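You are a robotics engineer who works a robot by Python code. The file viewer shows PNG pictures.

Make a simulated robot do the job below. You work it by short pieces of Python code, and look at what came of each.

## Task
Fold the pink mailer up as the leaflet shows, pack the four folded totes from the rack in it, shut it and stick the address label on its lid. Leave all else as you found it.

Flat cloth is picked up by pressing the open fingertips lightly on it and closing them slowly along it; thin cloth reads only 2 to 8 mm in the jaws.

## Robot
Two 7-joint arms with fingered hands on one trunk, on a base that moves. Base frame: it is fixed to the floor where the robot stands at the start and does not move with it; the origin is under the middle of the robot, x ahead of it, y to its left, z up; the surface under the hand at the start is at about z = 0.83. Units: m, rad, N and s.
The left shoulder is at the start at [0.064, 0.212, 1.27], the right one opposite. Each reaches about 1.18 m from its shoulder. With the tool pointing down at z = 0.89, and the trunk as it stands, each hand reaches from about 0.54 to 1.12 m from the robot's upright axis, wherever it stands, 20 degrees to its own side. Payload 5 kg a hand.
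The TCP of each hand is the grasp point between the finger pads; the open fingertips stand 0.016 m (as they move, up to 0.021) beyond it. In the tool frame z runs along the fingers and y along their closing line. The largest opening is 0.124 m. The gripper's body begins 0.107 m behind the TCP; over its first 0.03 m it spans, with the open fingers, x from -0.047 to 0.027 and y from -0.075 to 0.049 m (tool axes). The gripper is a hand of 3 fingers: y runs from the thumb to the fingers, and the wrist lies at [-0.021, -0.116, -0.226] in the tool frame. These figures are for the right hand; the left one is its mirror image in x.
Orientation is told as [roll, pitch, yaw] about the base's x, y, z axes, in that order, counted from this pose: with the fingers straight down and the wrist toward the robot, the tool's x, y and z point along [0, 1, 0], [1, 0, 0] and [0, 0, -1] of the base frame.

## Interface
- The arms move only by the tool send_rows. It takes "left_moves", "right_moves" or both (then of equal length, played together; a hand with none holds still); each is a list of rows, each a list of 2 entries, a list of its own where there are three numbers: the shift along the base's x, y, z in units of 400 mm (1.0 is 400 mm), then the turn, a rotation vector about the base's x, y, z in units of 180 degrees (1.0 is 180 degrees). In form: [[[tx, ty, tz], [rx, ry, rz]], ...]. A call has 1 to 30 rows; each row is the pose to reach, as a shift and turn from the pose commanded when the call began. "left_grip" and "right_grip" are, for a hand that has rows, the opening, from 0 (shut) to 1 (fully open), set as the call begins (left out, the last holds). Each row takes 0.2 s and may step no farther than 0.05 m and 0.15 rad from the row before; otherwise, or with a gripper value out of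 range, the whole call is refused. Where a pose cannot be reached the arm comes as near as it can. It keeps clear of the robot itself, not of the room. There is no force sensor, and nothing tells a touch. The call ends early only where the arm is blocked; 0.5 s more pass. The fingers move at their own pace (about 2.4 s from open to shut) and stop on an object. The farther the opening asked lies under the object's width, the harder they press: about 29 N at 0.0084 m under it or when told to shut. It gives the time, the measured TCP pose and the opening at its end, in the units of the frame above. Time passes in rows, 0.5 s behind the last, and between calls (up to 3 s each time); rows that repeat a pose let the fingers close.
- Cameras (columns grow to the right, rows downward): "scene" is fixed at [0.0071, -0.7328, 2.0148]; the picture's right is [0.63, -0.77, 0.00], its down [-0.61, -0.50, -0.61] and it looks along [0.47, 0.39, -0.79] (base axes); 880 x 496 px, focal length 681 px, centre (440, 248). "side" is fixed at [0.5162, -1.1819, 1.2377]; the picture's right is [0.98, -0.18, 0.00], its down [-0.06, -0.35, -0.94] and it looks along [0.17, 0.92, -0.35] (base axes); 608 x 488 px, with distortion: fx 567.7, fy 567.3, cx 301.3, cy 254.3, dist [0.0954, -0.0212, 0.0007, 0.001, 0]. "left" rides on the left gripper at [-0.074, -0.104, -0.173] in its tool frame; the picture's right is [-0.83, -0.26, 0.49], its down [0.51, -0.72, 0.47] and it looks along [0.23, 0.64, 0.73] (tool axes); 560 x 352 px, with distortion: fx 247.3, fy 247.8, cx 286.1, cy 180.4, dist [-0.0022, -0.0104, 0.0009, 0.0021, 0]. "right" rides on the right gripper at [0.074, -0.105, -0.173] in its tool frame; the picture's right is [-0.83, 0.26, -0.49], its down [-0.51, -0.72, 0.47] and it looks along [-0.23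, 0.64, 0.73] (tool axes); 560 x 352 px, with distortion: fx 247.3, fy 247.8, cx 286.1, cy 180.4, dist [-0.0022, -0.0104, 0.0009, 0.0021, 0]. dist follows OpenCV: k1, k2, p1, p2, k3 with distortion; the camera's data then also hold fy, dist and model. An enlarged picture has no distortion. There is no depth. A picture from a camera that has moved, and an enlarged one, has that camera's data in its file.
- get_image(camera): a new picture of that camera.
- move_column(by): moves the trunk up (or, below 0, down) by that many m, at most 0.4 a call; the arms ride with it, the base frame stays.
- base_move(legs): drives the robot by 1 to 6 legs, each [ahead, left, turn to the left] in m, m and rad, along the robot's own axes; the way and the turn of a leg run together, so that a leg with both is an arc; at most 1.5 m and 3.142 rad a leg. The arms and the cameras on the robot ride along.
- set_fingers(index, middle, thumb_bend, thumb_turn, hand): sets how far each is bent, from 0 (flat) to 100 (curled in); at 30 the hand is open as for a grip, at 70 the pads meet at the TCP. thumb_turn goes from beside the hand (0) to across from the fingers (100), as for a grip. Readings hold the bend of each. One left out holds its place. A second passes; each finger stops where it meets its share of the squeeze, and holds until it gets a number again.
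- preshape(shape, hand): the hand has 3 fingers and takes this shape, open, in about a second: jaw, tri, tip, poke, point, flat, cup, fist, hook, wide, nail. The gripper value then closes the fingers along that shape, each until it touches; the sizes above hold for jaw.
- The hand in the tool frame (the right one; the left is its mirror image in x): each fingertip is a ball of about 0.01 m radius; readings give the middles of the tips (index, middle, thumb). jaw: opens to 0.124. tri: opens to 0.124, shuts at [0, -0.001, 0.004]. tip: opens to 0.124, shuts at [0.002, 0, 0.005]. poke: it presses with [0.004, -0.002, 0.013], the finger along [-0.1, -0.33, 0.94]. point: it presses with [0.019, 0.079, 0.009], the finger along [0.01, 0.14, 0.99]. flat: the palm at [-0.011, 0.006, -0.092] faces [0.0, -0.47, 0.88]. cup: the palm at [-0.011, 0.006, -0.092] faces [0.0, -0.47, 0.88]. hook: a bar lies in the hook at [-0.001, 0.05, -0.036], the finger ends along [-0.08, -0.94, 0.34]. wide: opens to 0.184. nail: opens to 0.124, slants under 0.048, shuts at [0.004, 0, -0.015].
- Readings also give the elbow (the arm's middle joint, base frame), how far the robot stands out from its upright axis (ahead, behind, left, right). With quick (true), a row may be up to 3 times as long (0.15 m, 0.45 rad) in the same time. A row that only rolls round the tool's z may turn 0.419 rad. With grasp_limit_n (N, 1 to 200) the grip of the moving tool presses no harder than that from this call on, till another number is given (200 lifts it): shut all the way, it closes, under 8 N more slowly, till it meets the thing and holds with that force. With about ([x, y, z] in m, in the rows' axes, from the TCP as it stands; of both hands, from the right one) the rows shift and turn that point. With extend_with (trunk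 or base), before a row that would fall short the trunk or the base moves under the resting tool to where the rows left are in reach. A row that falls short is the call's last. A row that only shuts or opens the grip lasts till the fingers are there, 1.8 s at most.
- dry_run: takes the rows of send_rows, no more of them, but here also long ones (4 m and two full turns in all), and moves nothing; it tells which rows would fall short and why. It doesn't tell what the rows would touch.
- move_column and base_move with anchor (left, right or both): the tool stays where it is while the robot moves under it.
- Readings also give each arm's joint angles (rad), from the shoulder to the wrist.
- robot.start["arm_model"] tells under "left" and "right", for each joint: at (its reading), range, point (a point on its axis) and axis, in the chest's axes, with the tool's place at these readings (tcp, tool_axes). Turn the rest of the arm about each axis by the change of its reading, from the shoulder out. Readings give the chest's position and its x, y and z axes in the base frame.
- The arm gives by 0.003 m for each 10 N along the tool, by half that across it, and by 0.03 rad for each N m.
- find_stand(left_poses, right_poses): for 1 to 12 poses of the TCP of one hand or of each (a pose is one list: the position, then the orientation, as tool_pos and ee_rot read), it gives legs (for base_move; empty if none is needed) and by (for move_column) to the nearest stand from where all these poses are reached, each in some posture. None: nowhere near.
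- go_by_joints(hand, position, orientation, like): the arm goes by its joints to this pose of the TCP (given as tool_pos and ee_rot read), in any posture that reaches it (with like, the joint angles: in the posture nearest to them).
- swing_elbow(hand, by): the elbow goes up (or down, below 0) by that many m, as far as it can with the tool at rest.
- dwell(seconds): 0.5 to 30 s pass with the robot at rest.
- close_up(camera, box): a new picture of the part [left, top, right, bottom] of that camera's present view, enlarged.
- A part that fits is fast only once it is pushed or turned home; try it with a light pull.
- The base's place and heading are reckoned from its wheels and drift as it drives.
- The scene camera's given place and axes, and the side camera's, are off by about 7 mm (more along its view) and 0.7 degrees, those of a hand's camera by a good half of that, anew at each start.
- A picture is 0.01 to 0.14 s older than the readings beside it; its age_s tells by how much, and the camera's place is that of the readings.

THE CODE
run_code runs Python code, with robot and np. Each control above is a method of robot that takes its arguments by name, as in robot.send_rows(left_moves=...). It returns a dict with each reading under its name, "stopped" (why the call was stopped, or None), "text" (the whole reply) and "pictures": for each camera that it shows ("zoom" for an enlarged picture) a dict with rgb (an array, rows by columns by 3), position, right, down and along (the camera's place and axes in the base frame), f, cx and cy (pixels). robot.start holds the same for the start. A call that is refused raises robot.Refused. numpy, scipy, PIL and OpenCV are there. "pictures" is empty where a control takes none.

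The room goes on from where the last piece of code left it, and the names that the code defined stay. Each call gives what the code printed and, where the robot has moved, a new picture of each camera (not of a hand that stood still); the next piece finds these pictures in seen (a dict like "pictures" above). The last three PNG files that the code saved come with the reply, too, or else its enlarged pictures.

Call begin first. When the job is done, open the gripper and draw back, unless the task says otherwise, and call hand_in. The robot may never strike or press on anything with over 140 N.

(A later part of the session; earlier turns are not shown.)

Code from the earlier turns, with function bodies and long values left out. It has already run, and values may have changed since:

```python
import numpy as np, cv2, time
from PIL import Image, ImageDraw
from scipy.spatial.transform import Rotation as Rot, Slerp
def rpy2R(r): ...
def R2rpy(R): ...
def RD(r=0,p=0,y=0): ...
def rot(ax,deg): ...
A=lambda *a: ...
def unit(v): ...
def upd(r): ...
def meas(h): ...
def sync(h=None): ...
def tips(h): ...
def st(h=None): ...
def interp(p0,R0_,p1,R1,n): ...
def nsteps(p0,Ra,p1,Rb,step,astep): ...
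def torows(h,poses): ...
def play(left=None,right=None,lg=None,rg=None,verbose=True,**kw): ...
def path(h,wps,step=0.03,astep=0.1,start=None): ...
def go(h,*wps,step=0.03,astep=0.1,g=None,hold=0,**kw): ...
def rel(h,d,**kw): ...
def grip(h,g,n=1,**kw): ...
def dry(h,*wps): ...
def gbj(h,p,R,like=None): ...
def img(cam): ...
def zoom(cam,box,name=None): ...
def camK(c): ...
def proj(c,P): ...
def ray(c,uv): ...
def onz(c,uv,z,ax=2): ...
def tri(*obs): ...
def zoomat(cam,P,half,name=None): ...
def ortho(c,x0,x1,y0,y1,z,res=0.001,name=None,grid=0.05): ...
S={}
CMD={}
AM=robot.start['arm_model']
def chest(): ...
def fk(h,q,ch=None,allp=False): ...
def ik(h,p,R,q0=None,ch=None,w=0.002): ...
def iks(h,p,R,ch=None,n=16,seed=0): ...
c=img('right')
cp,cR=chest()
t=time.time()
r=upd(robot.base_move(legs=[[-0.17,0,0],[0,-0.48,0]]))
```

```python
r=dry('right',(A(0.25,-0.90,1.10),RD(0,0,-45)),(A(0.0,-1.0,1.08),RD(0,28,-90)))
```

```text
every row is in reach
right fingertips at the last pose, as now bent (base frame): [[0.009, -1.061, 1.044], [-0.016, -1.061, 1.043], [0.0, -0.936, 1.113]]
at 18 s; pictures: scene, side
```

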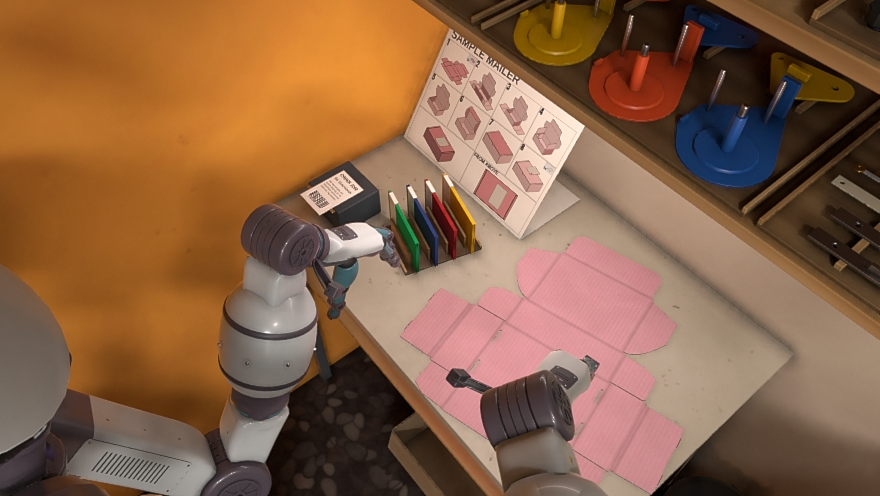

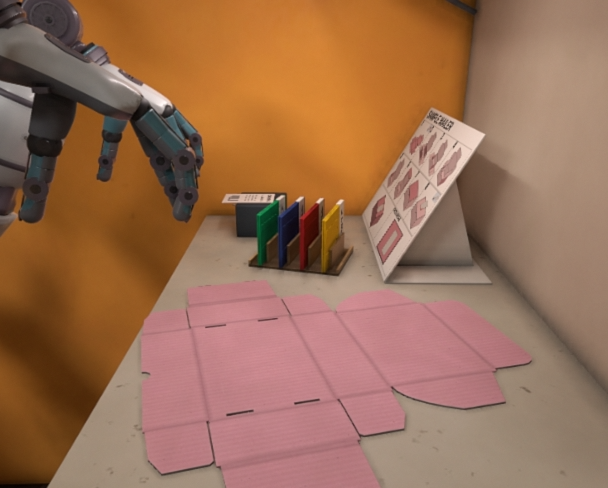

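```python
s=open('lib.py').read()
s=s.replace("""        if r['stopped']:
            print('STOPPED',r['stopped']); print(r['text'][:600])""","""        ex=[l for l in r['text'].split('\\n') if not l.startswith(('clock','left_','right_','trunk travel','robot x','stands out','chest '))]
        if ex: print('NOTE',ex)
        if r['stopped'] or any('short' in l or 'measured one' in l for l in ex):
            print('STOPPED',r['stopped']); r['stopped']=r['stopped'] or 'short'""")
open('lib.py','w').write(s); exec(s)
go('right',(A(0.33,-0.85,1.10),RD(0,30,-60))); st('right')
```

```text
NOTE ["right joints allow a turn about the tool's z of: [0.524, -2.967]"]
right pos [ 0.3302 -0.851   1.1011] rpy [  0.1  30.  -59.9] gap 0.1239 err mm [ 0.2 -1.   1.1] deg [ 0.  -0.1  0.1] bend [30.0, 30.0, 30.0, 97.0]
   q [-0.426, 1.456, 1.094, 1.864, 1.449, -1.78, 1.216] elb [-0.1114, -0.9209, 1.2425] tips [[0.3675, -0.8971, 1.0612], [0.3466, -0.9104, 1.0608], [0.2981, -0.7956, 1.135]]
at 21 s; pictures: scene, right, side
```

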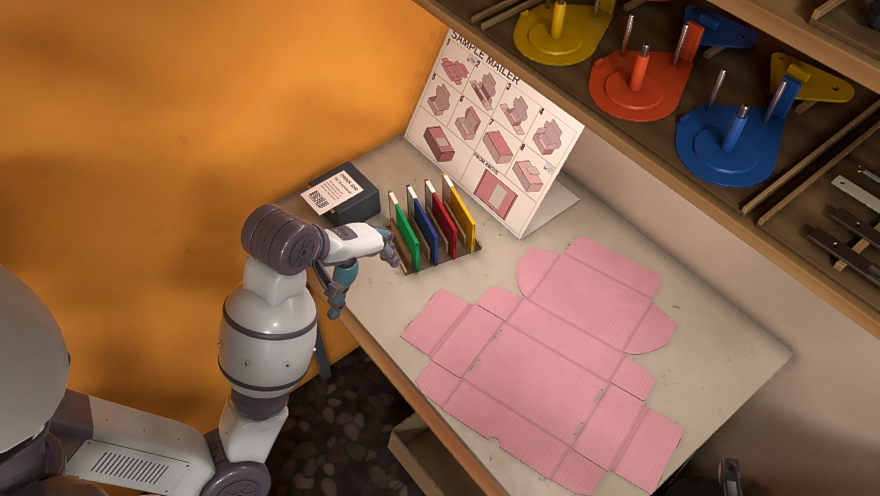

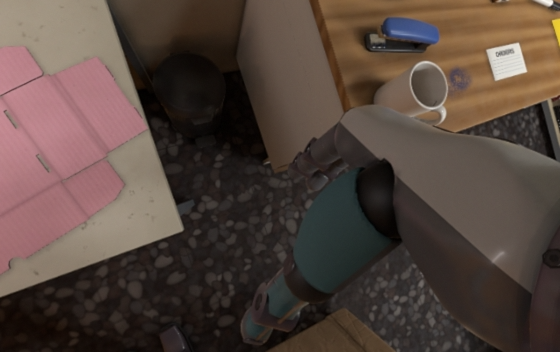

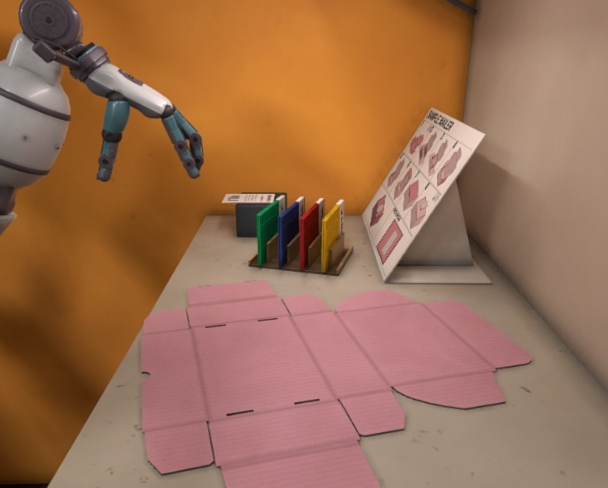

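```python
c1=dict(img('right'))
r=dry('right',(A(0.22,-0.88,1.10),RD(0,42,-60)))
if 'every row' in r['text']:
    go('right',(A(0.22,-0.88,1.10),RD(0,42,-60))); st('right')
c2=dict(img('right'))
```

```text
every row is in reach
right fingertips at the last pose, as now bent (base frame): [[0.253, -0.919, 1.05], [0.231, -0.932, 1.049], [0.193, -0.833, 1.148]]
NOTE ["right joints allow a turn about the tool's z of: [0.349, -2.443]"]
right pos [ 0.2206 -0.8815  1.1018] rpy [ -0.1  41.7 -60.3] gap 0.1239 err mm [ 0.6 -1.5  1.8] deg [-0.3 -0.1 -0.3] bend [30.0, 30.0, 30.0, 97.0]
   q [-0.457, 1.267, 1.229, 1.854, 1.545, -1.976, 1.075] elb [-0.1786, -0.912, 1.195] tips [[0.2529, -0.9198, 1.0508], [0.2319, -0.9329, 1.0502], [0.193, -0.833, 1.148]]
at 23 s; pictures: scene, right, side
```

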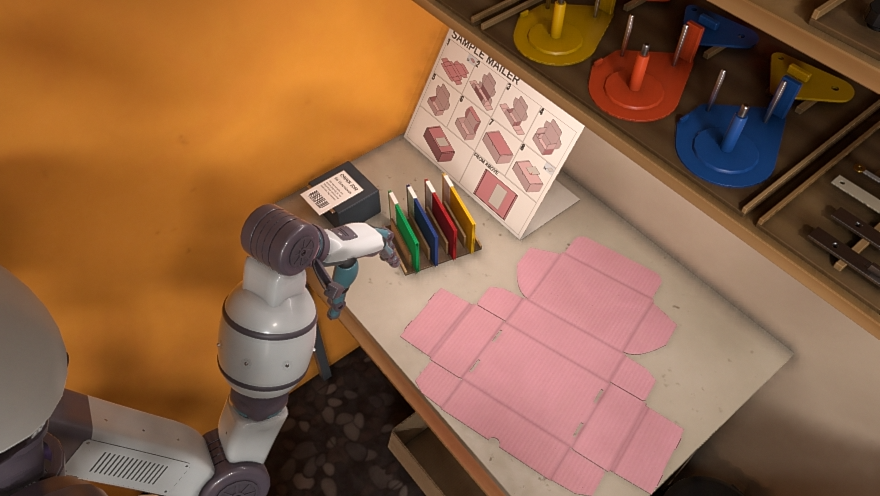

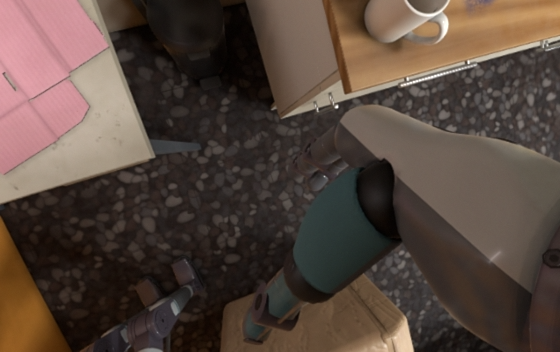

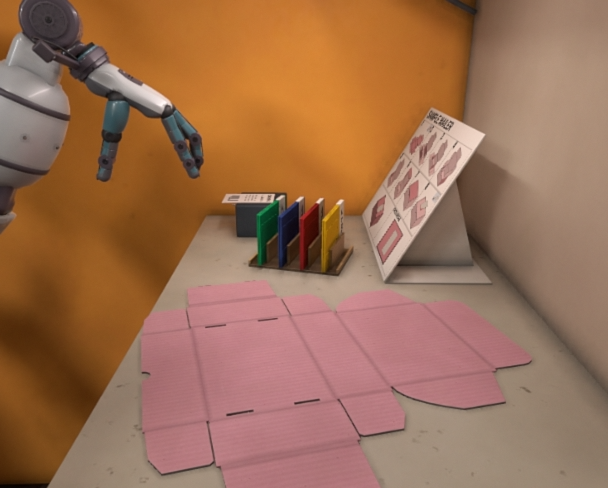

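```python
print(tri((c1,(345,308)),(c2,(366,275))))
for z in [0,0.2,0.3,0.4]:
    print(z,onz(c2,[(224,305),(366,275),(218,350),(407,318)],z).tolist())
print(onz(c2,[(178,262),(197,268),(200,147),(278,115)],0.02))
zoom('right',[80,200,440,352],'a.png');
```

```text
(array([ 1.0944, -0.6073,  2.2772]), [35.9, 35.9])
0 [[-0.4115439752946017, -0.3942371655709804, 0.0], [-0.7304119075412323, -1.1817931134710484, 0.0], [-0.6288618690319236, -0.2305589286000106, 0.0], [-1.1664963016286487, -1.2979044077304034, 0.0]]
0.2 [[-0.30164269319795095, -0.46825931609519994, 0.19999999999999996], [-0.5714049147728899, -1.13453152673492, 0.19999999999999996], [-0.4854935978327362, -0.3297875528242332, 0.19999999999999996], [-0.9403322450137803, -1.2327616637971772, 0.19999999999999996]]
0.3 [[-0.24669205214962547, -0.5052703913573098, 0.30000000000000016], [-0.4919014183887184, -1.1109007333668561, 0.30000000000000016], [-0.4138094622331426, -0.3794018649363445, 0.29999999999999993], [-0.827250216706346, -1.2001902918305642, 0.30000000000000004]]
0.4 [[-0.1917414111013001, -0.5422814666194196, 0.40000000000000013], [-0.4123979220045472, -1.087269939998792, 0.4], [-0.34212532663354883, -0.42901617704845585, 0.4], [-0.7141681883989117, -1.1676189198639513, 0.4]]
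[[-0.0631 -0.3316  0.02  ]
 [-0.142  -0.3927  0.02  ]
 [ 0.3875 -0.7212  0.02  ]
 [ 0.3485 -1.1396  0.02  ]]
at 23 s; pictures: a.png
```

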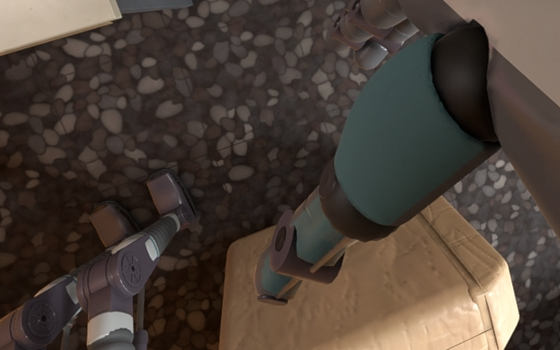

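```python
cs=img('scene'); cd=img('side')
print('wall foot',onz(cs,[(226,434),(300,386),(357,348)],0))
print('wall foot r',onz(c2,[(0,222),(72,350)],0))
print('table',onz(cs,[(404,135),(793,355),(672,478),(345,303),(500,478),(300,196)],0.83))
print('table side',onz(cd,[(208,216),(48,486),(150,316),(606,412),(480,262)],0.83))
for z in [1.3,1.4,1.5,1.6]: print('shelf edge',z,onz(cs,[(420,0),(878,348)],z).tolist())
zoom('side',[300,0,608,250],'a.png');
```

```text
wall foot [[0.2289 0.3009 0.    ]
 [0.4855 0.2422 0.    ]
 [0.7031 0.1958 0.    ]]
wall foot r [[ 0.5153  0.2336  0.    ]
 [-0.1929  0.3556  0.    ]]
table [[ 0.9326  0.1409  0.83  ]
 [ 0.9452 -0.8581  0.83  ]
 [ 0.577  -0.7887  0.83  ]
 [ 0.4773 -0.0948  0.83  ]
 [ 0.3874 -0.5568  0.83  ]
 [ 0.6243  0.1933  0.83  ]]
table side [[ 0.5336  0.1965  0.83  ]
 [ 0.3569 -0.695   0.83  ]
 [ 0.428  -0.342   0.83  ]
 [ 0.9647 -0.6858  0.83  ]
 [ 1.0487 -0.2177  0.83  ]]
shelf edge 1.3 [[0.8544444520583835, 0.00757648676752376, 1.3], [0.6461883890153244, -0.8830211185392361, 1.3]]
shelf edge 1.4 [[0.7359015796383525, -0.09600164512496678, 1.4], [0.5567803883136843, -0.8620052933378881, 1.4]]
shelf edge 1.5 [[0.6173587072183211, -0.19957977701745766, 1.5], [0.46737238761204397, -0.84098946813654, 1.5]]
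shelf edge 1.6 [[0.49881583479828967, -0.3031579089099485, 1.6], [0.3779643869104037, -0.8199736429351919, 1.6]]
at 23 s; pictures: a.png
```

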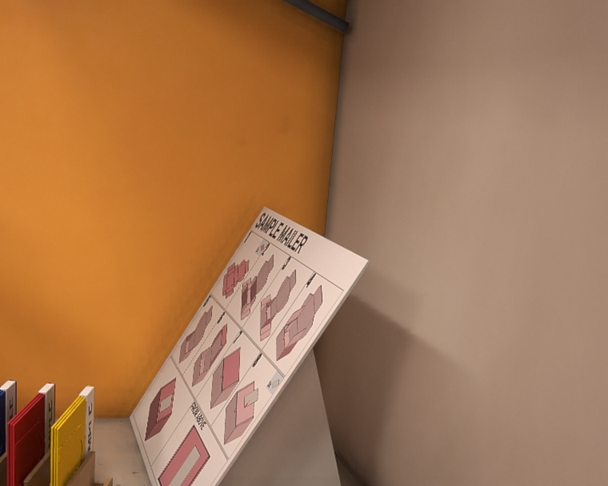

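```python
go('right',(A(0.50,-0.65,1.05),RD(0,0,0)))
r=upd(robot.base_move(legs=[[0.03,0,-0.27]])); print(r['text']); sync()
```

```text
NOTE ["right joints allow a turn about the tool's z of: [2.269, -3.491]"]
clock: 28.1
left_tool_pos: [0.4624, -0.3745, 1.0345]
left_ee_rot: [-0.001, -0.012, -0.267]
left_finger_gap: 0.1238
left_shape: jaw
left_bend: [30.0, 30.0, 30.0, 97.0]
left_fingertips: [[-0.0097, 0.0717, 0.0038], [0.0166, 0.0722, 0.0056], [0.0001, -0.0723, 0.0017]]
left_joint angles: [0.827, -0.403, -0.209, 2.246, -0.487, -2.009, -0.106]
left_elbow: [0.1248, -0.288, 0.881]
right_tool_pos: [0.3937, -0.8154, 1.0506]
right_ee_rot: [0.0, 0.001, -0.268]
right_finger_gap: 0.1239
right_shape: jaw
right_bend: [30.0, 30.0, 30.0, 97.0]
right_fingertips: [[0.0091, 0.0707, 0.0053], [-0.0156, 0.0718, 0.0051], [0.0, -0.0724, 0.0026]]
right_joint angles: [-0.62, 1.756, 1.004, 2.056, 1.183, -0.988, 0.796]
right_elbow: [-0.148, -0.9334, 1.3123]
trunk travel left (down, up): [-0.462, 0.101]
robot x, y, heading: [-0.1378, -0.2358, -0.267]
stands out: [0.762, 0.26, 0.299, 0.761]
chest position: [-0.0926, -0.2457, 1.2784]
chest axes: [[0.8779, -0.241, -0.4137], [0.2645, 0.9644, -0.0004], [0.399, -0.1091, 0.9104]]
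at 28 s; pictures: scene, right, left, side
```

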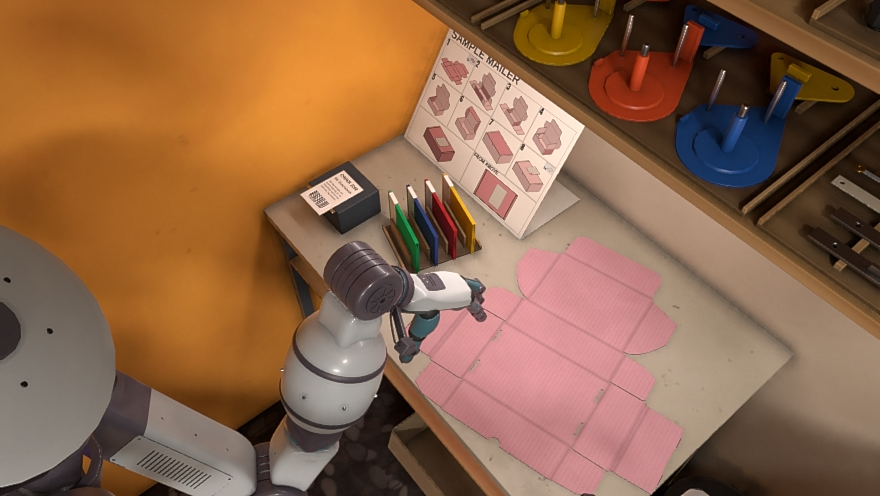

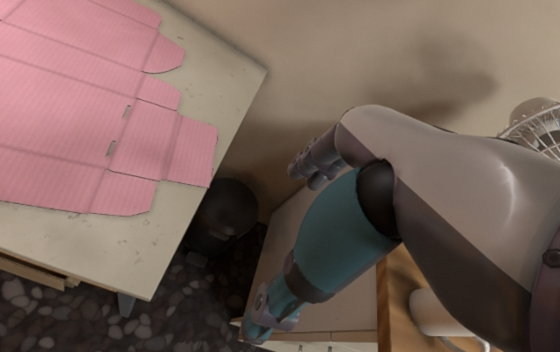

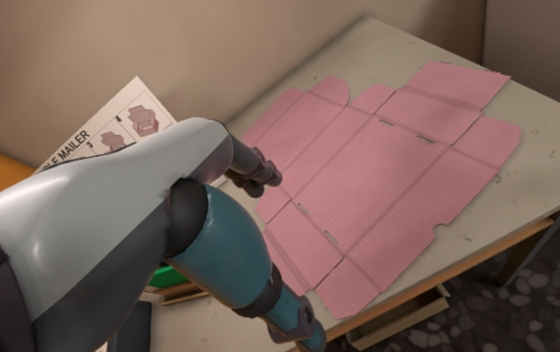

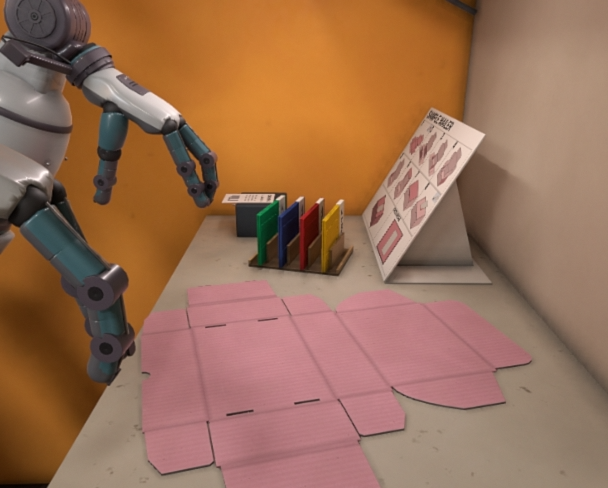

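```python
lib3=r'''
def _rv(a,t):
    K=np.array([[0,-a[2],a[1]],[a[2],0,-a[0]],[-a[1],a[0],0]]); return np.eye(3)+np.sin(t)*K+(1-np.cos(t))*K@K
_M={h:(np.array(AM[h]['point']),np.array(AM[h]['axis'])/np.linalg.norm(AM[h]['axis'],axis=1)[:,None],np.array(AM[h]['at']),np.array(AM[h]['tcp']),Rot.from_matrix(np.array(AM[h]['tool_axes']).T).as_matrix(),np.array(AM[h]['range'])) for h in AM if h in('left','right')}
def fk2(h,q,ch):
    pts,ax,at,tcp,ta,rg=_M[h]; t,Rt=ch; J=np.zeros((7,3));AX=np.zeros((7,3))
    for i in range(7):
        J[i]=Rt@pts[i]+t; AX[i]=Rt@ax[i]; Ri=_rv(ax[i],q[i]-at[i]); t=Rt@(pts[i]-Ri@pts[i])+t; Rt=Rt@Ri
    return Rt@tcp+t,Rt@ta,J,AX
def _log(R):
    v=np.array([R[2,1]-R[1,2],R[0,2]-R[2,0],R[1,0]-R[0,1]])/2; s=np.linalg.norm(v); c=(np.trace(R)-1)/2
    return v*(np.arctan2(s,c)/s) if s>1e-9 else v
def ik2(h,p,R,q,ch=None,it=60,k=0.15):
    ch=ch or chest(); rg=_M[h][5]; q=np.array(q,float); mid=rg.mean(1); hw=(rg[:,1]-rg[:,0])/2
    for i in range(it):
        a,b,J,AX=fk2(h,q,ch); e=np.r_[p-a,0.3*_log(R@b.T)]
        Jm=np.r_[np.cross(AX,a-J).T,0.3*AX.T]; Ji=Jm.T@np.linalg.inv(Jm@Jm.T+1e-4*np.eye(6))
        g=-((q-mid)/hw)**5*(k if i<it-6 else 0)*3
        dq=Ji@e+(np.eye(7)-Ji@Jm)@g; dq*=min(1,0.3/np.abs(dq).max()) if np.abs(dq).max()>0 else 1
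        q=np.clip(q+dq,rg[:,0],rg[:,1])
    a,b,J,AX=fk2(h,q,ch)
    return q,np.linalg.norm(p-a)+0.3*np.linalg.norm(_log(R@b.T)),float(np.min(np.minimum(q-rg[:,0],rg[:,1]-q))),J
WN=A(0.216,0.976,0)
def wallgap(P): return 0.343-np.array(P)@WN
'''
open('lib3.py','w').write(lib3); exec(lib3)
cp,cR=chest()
qL=[0.6,0.6,-0.6,1.5,-0.6,-1.0,0]
for pos,o in [((0.60,-0.30,0.98),(0,0,-30)),((0.55,-0.45,0.85),(0,0,-30)),((0.55,-0.45,0.85),(0,0,-60)),((0.58,-0.30,0.85),(0,0,-100)),((0.58,-0.30,0.87),(0,-40,-100)),((0.70,-0.12,0.95),(0,0,-20)),((0.52,0.08,0.9),(0,-50,-10))]:
    q,e,m,J=ik2('left',A(*pos),RD(*o),qL); print(pos,o,q.round(2),round(e,4),round(m,2),J[3],wallgap(J[3]).round(2))
```

```text
(0.6, -0.3, 0.98) (0, 0, -30) [ 1.56  0.84 -1.16  1.99  0.86 -1.3   0.83] 0.0 0.52 [0.3748 0.1925 1.136 ] 0.07
(0.55, -0.45, 0.85) (0, 0, -30) [ 1.26  0.47 -1.07  1.85  0.48 -1.39  0.86] 0.0 0.62 [0.3567 0.048  0.9871] 0.22
(0.55, -0.45, 0.85) (0, 0, -60) [ 1.28  0.53 -1.05  1.78  0.83 -1.15  0.26] 0.0 0.73 [0.3616 0.0719 1.0031] 0.19
(0.58, -0.3, 0.85) (0, 0, -100) [ 1.33  0.74 -1.02  1.63  1.56 -1.19 -0.82] 0.0 0.82 [0.3547 0.1636 1.0547] 0.11
(0.58, -0.3, 0.87) (0, -40, -100) [ 0.87  0.51 -0.29  1.48  1.86 -1.33 -1.28] 0.0 0.68 [0.2451 0.1126 0.9024] 0.18
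(0.7, -0.12, 0.95) (0, 0, -20) [ 1.27  0.98 -0.8   1.81  0.88 -1.23  0.59] 0.0 0.7 [0.305  0.2622 1.0971] 0.02
(0.52, 0.08, 0.9) (0, -50, -10) [-0.22  0.61  0.38  2.22 -0.24 -0.24  0.95] 0.0 0.29 [-0.14    0.2836  0.9434] 0.1
at 28 s; pictures: none, as the robot has not moved
```

```python
s=open('lib.py').read()
s=s.replace("""'stands out','chest '))]""","""'stands out','chest ')) and 'joints allow' not in l]""")
open('lib.py','w').write(s); exec(s)
views=[]
def snap(cam):
    c=dict(img(cam)); views.append(c); return c
snap('left')
go('left',(A(0.60,-0.36,0.97),RD(0,0,-20))); st('left'); print(wallgap(S['left_elbow'])); snap('left')
go('left',(A(0.56,-0.36,0.98),RD(0,0,-50))); st('left'); print(wallgap(S['left_elbow'])); snap('left')
go('left',(A(0.56,-0.30,0.98),RD(0,-15,-75))); st('left'); print(wallgap(S['left_elbow'])); snap('left')
```

```text
left pos [ 0.5993 -0.3614  0.9715] rpy [  0.    0.1 -20. ] gap 0.1238 err mm [-0.7 -1.4  1.5] deg [0.  0.1 0. ] bend [30.0, 30.0, 30.0, 97.0]
   q [1.002, 0.113, -0.33, 1.937, 0.136, -1.817, 0.309] elb [0.2695, -0.0862, 0.8906] tips [[0.6634, -0.395, 0.9676], [0.6728, -0.3705, 0.9658], [0.5314, -0.3366, 0.9699]]
0.3689192
left pos [ 0.559  -0.3611  0.9801] rpy [  0.1   0.  -50.1] gap 0.1238 err mm [-1.  -1.1  0.1] deg [ 0.1 -0.1 -0.1] bend [30.0, 30.0, 30.0, 97.0]
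   q [1.026, 0.288, -0.377, 1.981, 0.613, -1.728, 0.049] elb [0.2909, -0.0049, 0.9055] tips [[0.5975, -0.4223, 0.9763], [0.618, -0.4059, 0.9745], [0.5127, -0.3055, 0.9784]]
0.28494800000000003
left pos [ 0.5614 -0.2998  0.9798] rpy [  0.2 -15.1 -75.1] gap 0.1238 err mm [ 1.4  0.2 -0.2] deg [-0.  -0.2  0. ] bend [30.0, 30.0, 30.0, 97.0]
   q [0.894, 0.41, -0.166, 1.963, 1.098, -1.511, -0.459] elb [0.2551, 0.069, 0.8973] tips [[0.5702, -0.3702, 0.9947], [0.5958, -0.3643, 0.9932], [0.5436, -0.2327, 0.9594]]
0.22055440000000004
at 33 s; pictures: scene, left, side
```

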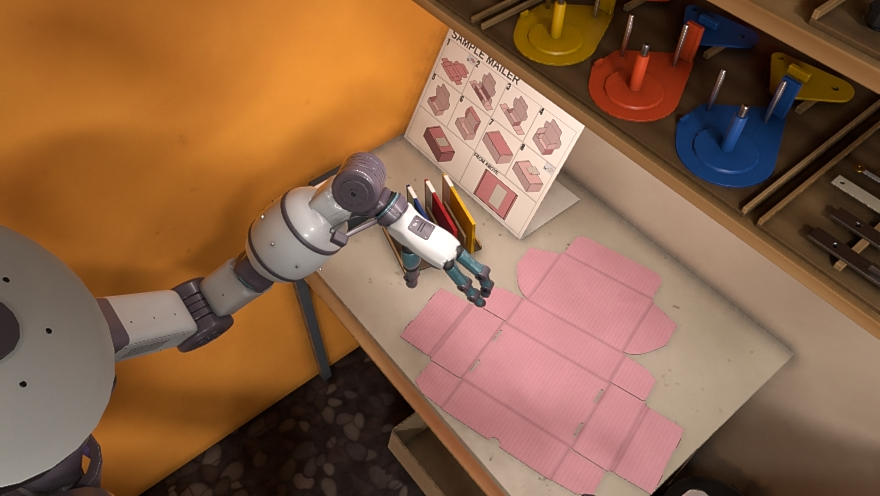

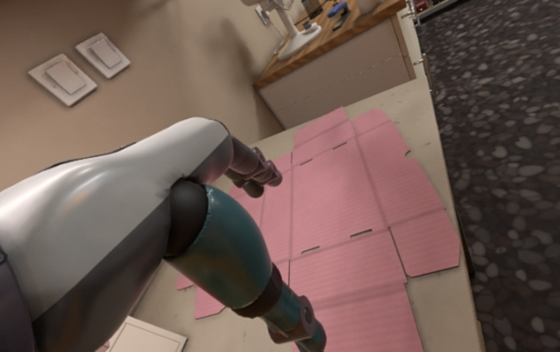

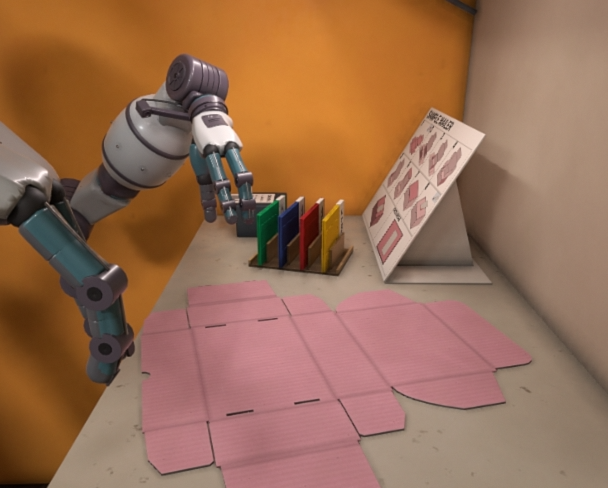

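```python
go('left',(A(0.58,-0.42,0.93),RD(0,5,-40))); st('left'); snap('left')
r=upd(robot.swing_elbow(hand='left',by=0.08)); st('left'); print(wallgap(S['left_elbow']))
go('left',(A(0.62,-0.40,1.0),RD(-20,10,-30))); st('left'); print(wallgap(S['left_elbow'])); snap('left')
go('left',(A(0.66,-0.42,0.92),RD(0,10,-10))); st('left'); print(wallgap(S['left_elbow'])); snap('left')
go('left',(A(0.50,-0.28,1.0),RD(0,-10,-40))); st('left'); print(wallgap(S['left_elbow'])); snap('left')
snap('right')
for p,o in [((0.58,-0.66,0.97),(0,0,0)),((0.55,-0.66,0.97),(0,0,35)),((0.60,-0.70,1.0),(0,-10,60)),((0.62,-0.62,1.0),(20,10,10)),((0.64,-0.58,0.92),(0,10,-15)),((0.56,-0.58,0.92),(0,5,20))]:
    go('right',(A(*p),RD(*o))); snap('right')
st('right')
go('right',(A(0.40,-0.82,1.0),RD(0,0,10)));
```

```text
left pos [ 0.5794 -0.4214  0.9318] rpy [  0.    4.9 -40. ] gap 0.1238 err mm [-0.6 -1.4  1.8] deg [-0.1 -0.1 -0. ] bend [30.0, 30.0, 30.0, 97.0]
   q [1.08, 0.222, -0.524, 1.817, 0.456, -1.691, 0.237] elb [0.305, -0.0436, 0.9135] tips [[0.6276, -0.4746, 0.9219], [0.6448, -0.4547, 0.9201], [0.5242, -0.3749, 0.9362]]
left pos [ 0.5793 -0.4201  0.9297] rpy [  0.2   5.  -40. ] gap 0.1238 err mm [-0.7 -0.1 -0.3] deg [ 0.1 -0.1 -0.1] bend [30.0, 30.0, 30.0, 97.0]
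   q [1.26, 0.435, -0.817, 1.817, 0.674, -1.538, 0.485] elb [0.3603, 0.0328, 0.9881] tips [[0.6275, -0.4733, 0.9197], [0.6447, -0.4534, 0.9179], [0.5241, -0.3736, 0.9343]]
0.23316240000000002
left pos [ 0.6185 -0.3997  0.9993] rpy [-20.2  10.2 -30.3] gap 0.1238 err mm [-1.5  0.3 -0.7] deg [-0.   0.3 -0.3] bend [30.0, 30.0, 30.0, 97.0]
   q [1.279, 0.417, -0.588, 1.695, 0.913, -1.587, 0.621] elb [0.3705, 0.0295, 0.9985] tips [[0.6741, -0.4443, 0.9864], [0.6851, -0.4228, 0.9757], [0.5566, -0.3641, 1.0105]]
0.23418000000000003
left pos [ 0.6599 -0.4221  0.9193] rpy [ 0.1 10.2 -9.7] gap 0.1238 err mm [-0.1 -2.1 -0.7] deg [0.1 0.2 0.2] bend [30.0, 30.0, 30.0, 97.0]
   q [1.349, 0.325, -0.827, 1.555, 0.513, -1.676, 0.85] elb [0.3827, -0.0254, 1.0118] tips [[0.7271, -0.4435, 0.9029], [0.7318, -0.4176, 0.901], [0.5895, -0.4099, 0.9304]]
0.2851272
NOTE ['stopped in row 8 (left hand): the arm was blocked; the commanded pose is now the measured one']
STOPPED stopped in row 8 (left hand): the arm was blocked; the commanded pose is now the measured one
left pos [ 0.515  -0.2969  0.9943] rpy [  0.   -8.5 -37.4] gap 0.1239 err mm [0. 0. 0.] deg [0. 0. 0.] bend [30.0, 30.0, 30.0, 97.0]
   q [1.094, 0.77, -0.677, 2.262, 0.674, -1.424, 0.632] elb [0.2999, 0.1938, 1.0051] tips [[0.5659, -0.348, 1.0011], [0.5825, -0.3276, 0.9994], [0.4585, -0.2535, 0.982]]
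0.08907280000000001
right pos [ 0.5597 -0.5798  0.9209] rpy [-0.1  4.7 20.1] gap 0.1239 err mm [-0.3  0.2  0.9] deg [ 0.  -0.3  0.1] bend [30.0, 30.0, 30.0, 97.0]
   q [-0.979, 2.356, 1.08, 1.752, 1.363, -0.663, 0.471] elb [0.1281, -0.8524, 1.322] tips [[0.6224, -0.5472, 0.9098], [0.6319, -0.5701, 0.91], [0.4917, -0.6046, 0.9242]]
NOTE ['stopped in row 6 (left hand): the arm was blocked; the commanded pose is now the measured one']
STOPPED stopped in row 6 (left hand): the arm was blocked; the commanded pose is now the measured one
at 55 s; pictures: scene, right, left, side
```

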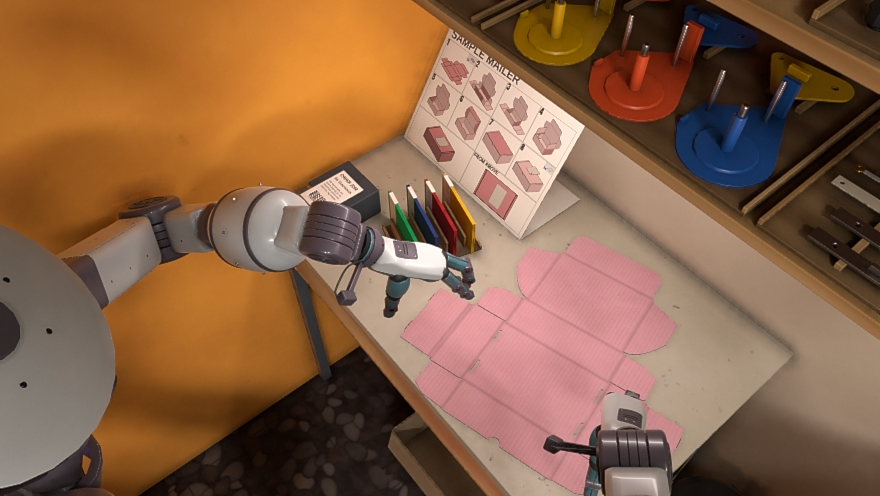

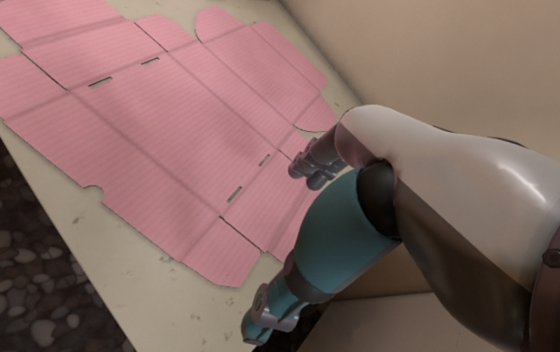

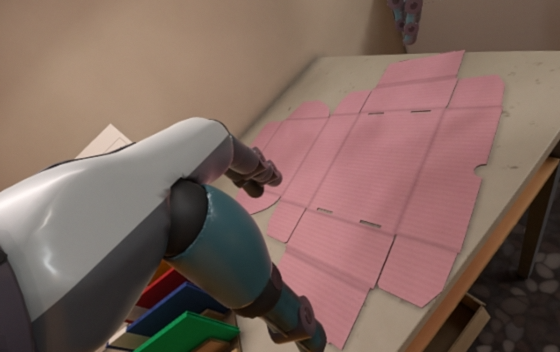

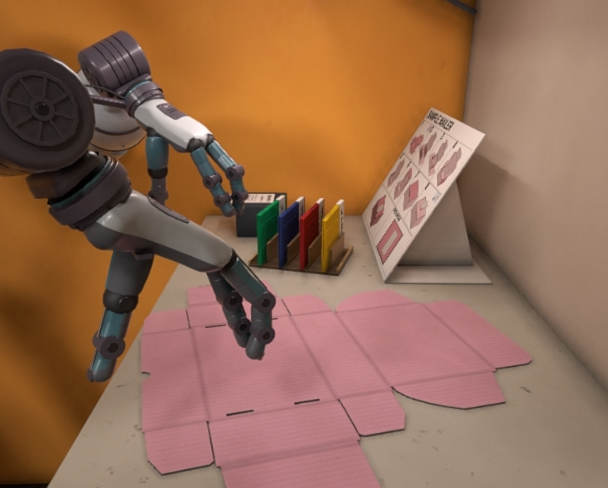

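```python
st(); print(S['chest position'],S['robot x, y, heading'],S['trunk travel left (down, up)'])
r=upd(robot.swing_elbow(hand='left',by=-0.12)); sync(); st('left'); print(wallgap(S['left_elbow']), r['stopped'])
lib4=r'''
class Halt(Exception): pass
def predict(h,poses,q=None):
    q=np.array(S[h+'_joint angles'] if q is None else q); ch=chest(); out=[]
    for p,R in poses:
        q,e,m,J=ik2(h,p,R,q,ch,it=6,k=0); out.append((q,e,m,J))
    return out
def tabgap(J):
    # clearance of forearm/elbow axis over the table top where it lies above the table
    g=9
    for a,b in ((J[3],J[4]),(J[4],J[5])):
        for t in np.linspace(0,1,6):
            P=a+(b-a)*t
            if P@A(0.978,-0.208,0)>0.40: g=min(g,P[2]-0.83)
    return g
WMIN=0.16
def play(left=None,right=None,lg=None,rg=None,chunk=30,guard=True,**kw):
    P={'left':left,'right':right}; P={k:list(v) for k,v in P.items() if v is not None}
    n=max(len(v) for v in P.values())
    for k in P: P[k]+= [P[k][-1]]*(n-len(P[k]))
    if guard:
        for k in P:
            o=predict(k,P[k])
            tg=min(tabgap(x[3]) for x in o)
            if tg<0.10 and tg<tabgap(predict(k,[CMD[k]])[0][3])-0.003: raise Halt('%s forearm low %.3f'%(k,tg))
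            if k=='left':
                g=min(wallgap(x[3][3]) for x in o)
                if g<WMIN and g<wallgap(S['left_elbow'])-0.003: raise Halt('left elbow would come to %.3f of the wall'%g)
                if g<0.22: chunk=min(chunk,8)
    r=None
    for i in range(0,n,chunk):
        a=dict(kw)
        for k in P: a[k+'_moves']=torows(k,P[k][i:i+chunk])
        if i==0:
            if lg is not None: a['left_grip']=float(lg)
            if rg is not None: a['right_grip']=float(rg)
        r=upd(robot.send_rows(**a))
        for k in P: CMD[k]=(P[k][i:i+chunk][-1][0].copy(),P[k][i:i+chunk][-1][1].copy())
        ex=[l for l in r['text'].split('\n') if not l.startswith(('clock','left_','right_','trunk travel','robot x','stands out','chest ')) and 'joints allow' not in l]
        if ex: print('NOTE',ex)
        if r['stopped'] or any('short' in l or 'measured one' in l for l in ex):
            sync(); raise Halt(str(r['stopped'])+str(ex))
        if guard and wallgap(S['left_elbow'])<WMIN-0.025: raise Halt('left elbow near wall %.3f'%wallgap(S['left_elbow']))
    return r
def elbow(h,by):
    r=upd(robot.swing_elbow(hand=h,by=float(by)))
    print(h,'elbow',S[h+'_elbow'],'wall',round(float(wallgap(S[h+'_elbow'])),3),r['stopped'])
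def pred(h,*wps):
    o=predict(h,path(h,wps,0.03,0.1))
    print(h,'max err %.4f min margin %.2f min wall %.3f min table %.3f'%(max(x[1] for x in o),min(x[2] for x in o),min(wallgap(x[3][3]) for x in o),min(tabgap(x[3]) for x in o)),'q',o[-1][0].round(2),'elb',o[-1][3][3].round(3))
'''
open('lib4.py','w').write(lib4); exec(lib4)
```

```text
left pos [ 0.5166 -0.2965  0.9932] rpy [  0.1  -8.4 -37.2] gap 0.1239 err mm [ 1.6  0.4 -1.1] deg [0.1 0.  0.2] bend [30.0, 30.0, 30.0, 97.0]
   q [1.091, 0.77, -0.681, 2.258, 0.67, -1.422, 0.632] elb [0.3023, 0.1934, 1.0118] tips [[0.5677, -0.3474, 0.9999], [0.5842, -0.3269, 0.9983], [0.4599, -0.2533, 0.9809]]
right pos [ 0.4962 -0.6776  0.9531] rpy [-0.2  2.8 16.2] gap 0.124 err mm [0. 0. 0.] deg [0. 0. 0.] bend [30.0, 30.0, 30.0, 97.0]
   q [-0.845, 2.126, 0.986, 1.871, 1.398, -0.648, 0.391] elb [0.024, -0.9023, 1.3373] tips [[0.5612, -0.6493, 0.9443], [0.5692, -0.6727, 0.9445], [0.4266, -0.6978, 0.954]]
[-0.0931, -0.2488, 1.2813] [-0.1377, -0.2359, -0.269] [-0.465, 0.098]
left pos [ 0.516  -0.2968  0.9953] rpy [ -0.2  -8.6 -37.2] gap 0.1239 err mm [0. 0. 0.] deg [0. 0. 0.] bend [30.0, 30.0, 30.0, 97.0]
   q [0.859, 0.428, -0.325, 2.255, 0.522, -1.651, 0.284] elb [0.2416, 0.0775, 0.8889] tips [[0.567, -0.3478, 1.0023], [0.5835, -0.3273, 1.0005], [0.4593, -0.2536, 0.9828]]
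0.21517440000000004 None
at 57 s; pictures: scene, side
```

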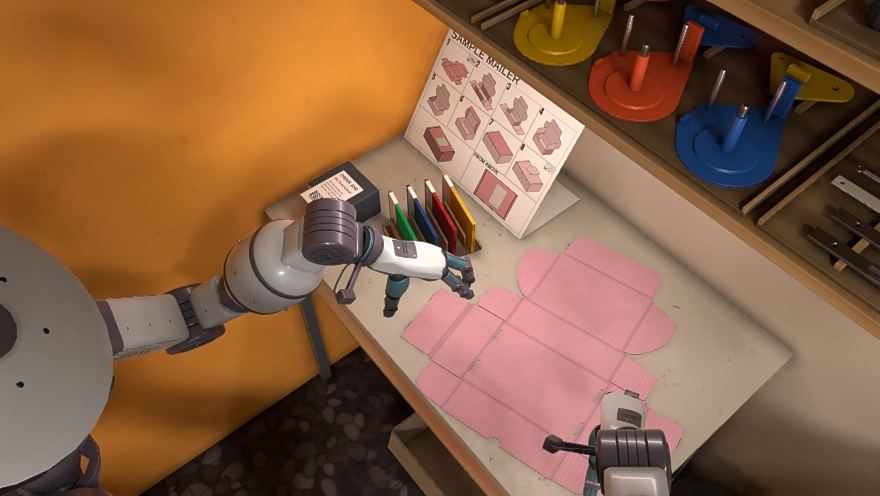

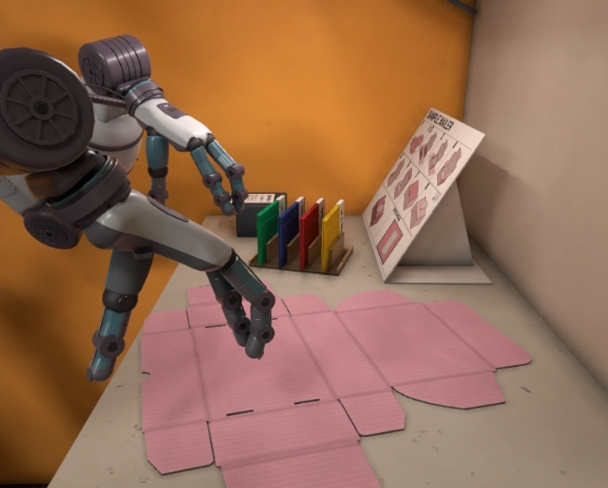

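```python
elbow('right',-0.2); sync()
go('right',(A(0.36,-0.84,0.98),RD(0,0,0)))
r=upd(robot.move_column(by=0.09)); sync(); st(); print(S['chest position'],S['chest axes'],wallgap(S['left_elbow']))
go('left',(A(0.50,-0.20,1.05),RD(0,0,-25))); st('left'); print(wallgap(S['left_elbow']))
zs=zoom('scene',[385,220,715,496],'a.png'); zd=zoom('side',[120,200,550,488],'b.png')
```

```text
right elbow [0.0075, -0.9135, 1.2662] wall 1.233 None
left pos [ 0.5153 -0.2959  1.08  ] rpy [  0.2  -8.1 -37.1] gap 0.1239 err mm [0. 0. 0.] deg [0. 0. 0.] bend [30.0, 30.0, 30.0, 97.0]
   q [0.681, 0.485, -0.415, 2.121, 0.555, -1.541, 0.318] elb [0.2211, 0.1056, 1.0185] tips [[0.5665, -0.3468, 1.0864], [0.5829, -0.3263, 1.0847], [0.4585, -0.2528, 1.0681]]
right pos [ 0.36   -0.8407  1.0679] rpy [-0.1  0.1  0. ] gap 0.124 err mm [0. 0. 0.] deg [0. 0. 0.] bend [30.0, 30.0, 30.0, 97.0]
   q [-0.588, 1.953, 0.361, 1.873, 1.473, -0.478, 0.394] elb [-0.153, -0.9031, 1.4911] tips [[0.4307, -0.8316, 1.0625], [0.4318, -0.8563, 1.0627], [0.2876, -0.8407, 1.0654]]
[-0.1463, -0.2329, 1.3752] [[0.9528, -0.2618, -0.1539], [0.265, 0.9643, 0.0003], [0.1483, -0.041, 0.9881]] 0.19217680000000004
Traceback (most recent call last):
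  File "code21", line 5, in <module>
    go('left',(A(0.50,-0.20,1.05),RD(0,0,-25))); st('left'); print(wallgap(S['left_elbow']))
    ~~^^^^^^^^^^^^^^^^^^^^^^^^^^^^^^^^^^^^^^^^^
Halt: left elbow would come to 0.149 of the wall
at 63 s; pictures: scene, right, left, side
```

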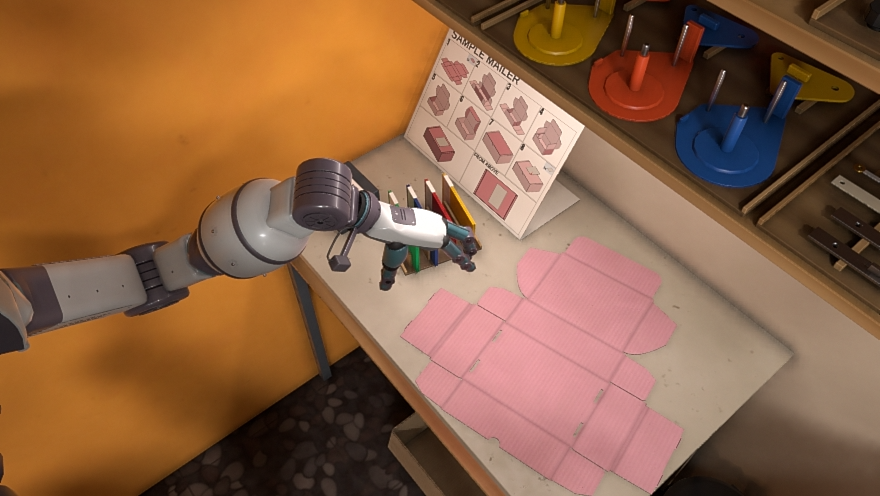

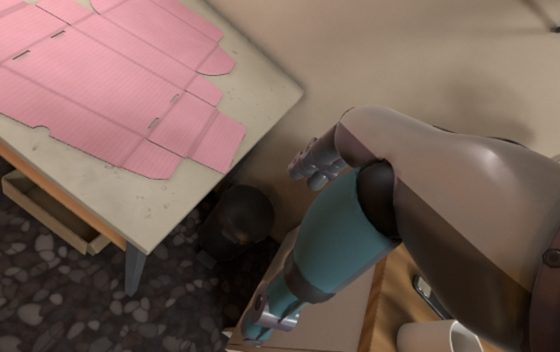

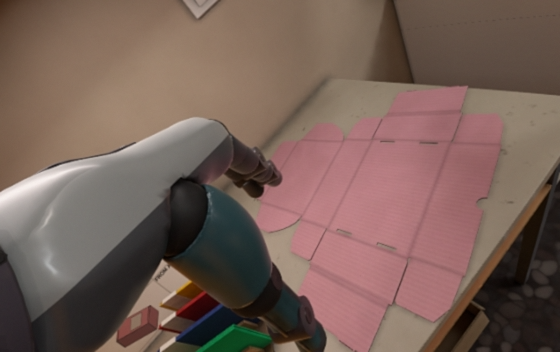

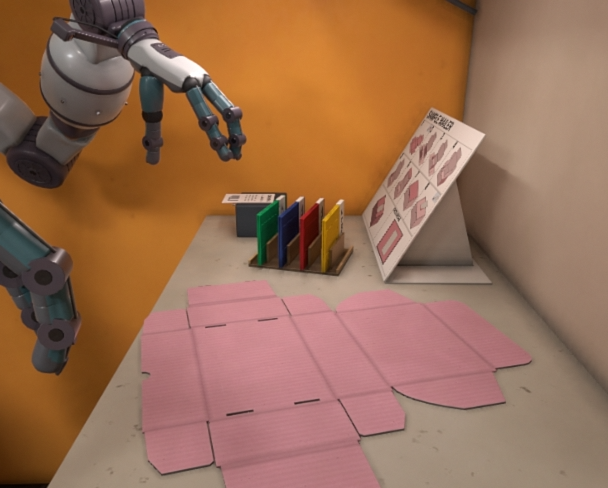

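```python
snap('left'); snap('right')
zs=zoom('scene',[385,220,715,496]); zd=zoom('side',[120,200,550,488])
def pink(im):
    f=im.astype(np.float32)+4; return np.clip(((f[...,0]+f[...,2])/2-f[...,1])/(f.sum(2)/3)*4,0,1.2)*np.clip(f.sum(2)/3/90,0,1)
X0,X1,Y0,Y1,RES=0.38,1.0,-0.82,-0.18,0.0005
ref=ortho(zs,X0,X1,Y0,Y1,0.833,RES,'a.png',grid=0)
Image.fromarray((np.clip(pink(ref),0,1)*255).astype(np.uint8)).resize((640,620)).save('b.png')
print(len(views),[v['cam'] for v in views])
```

```text
17 ['left', 'left', 'left', 'left', 'left', 'left', 'left', 'left', 'right', 'right', 'right', 'right', 'right', 'right', 'right', 'left', 'right']
at 63 s; pictures: a.png, b.png
```

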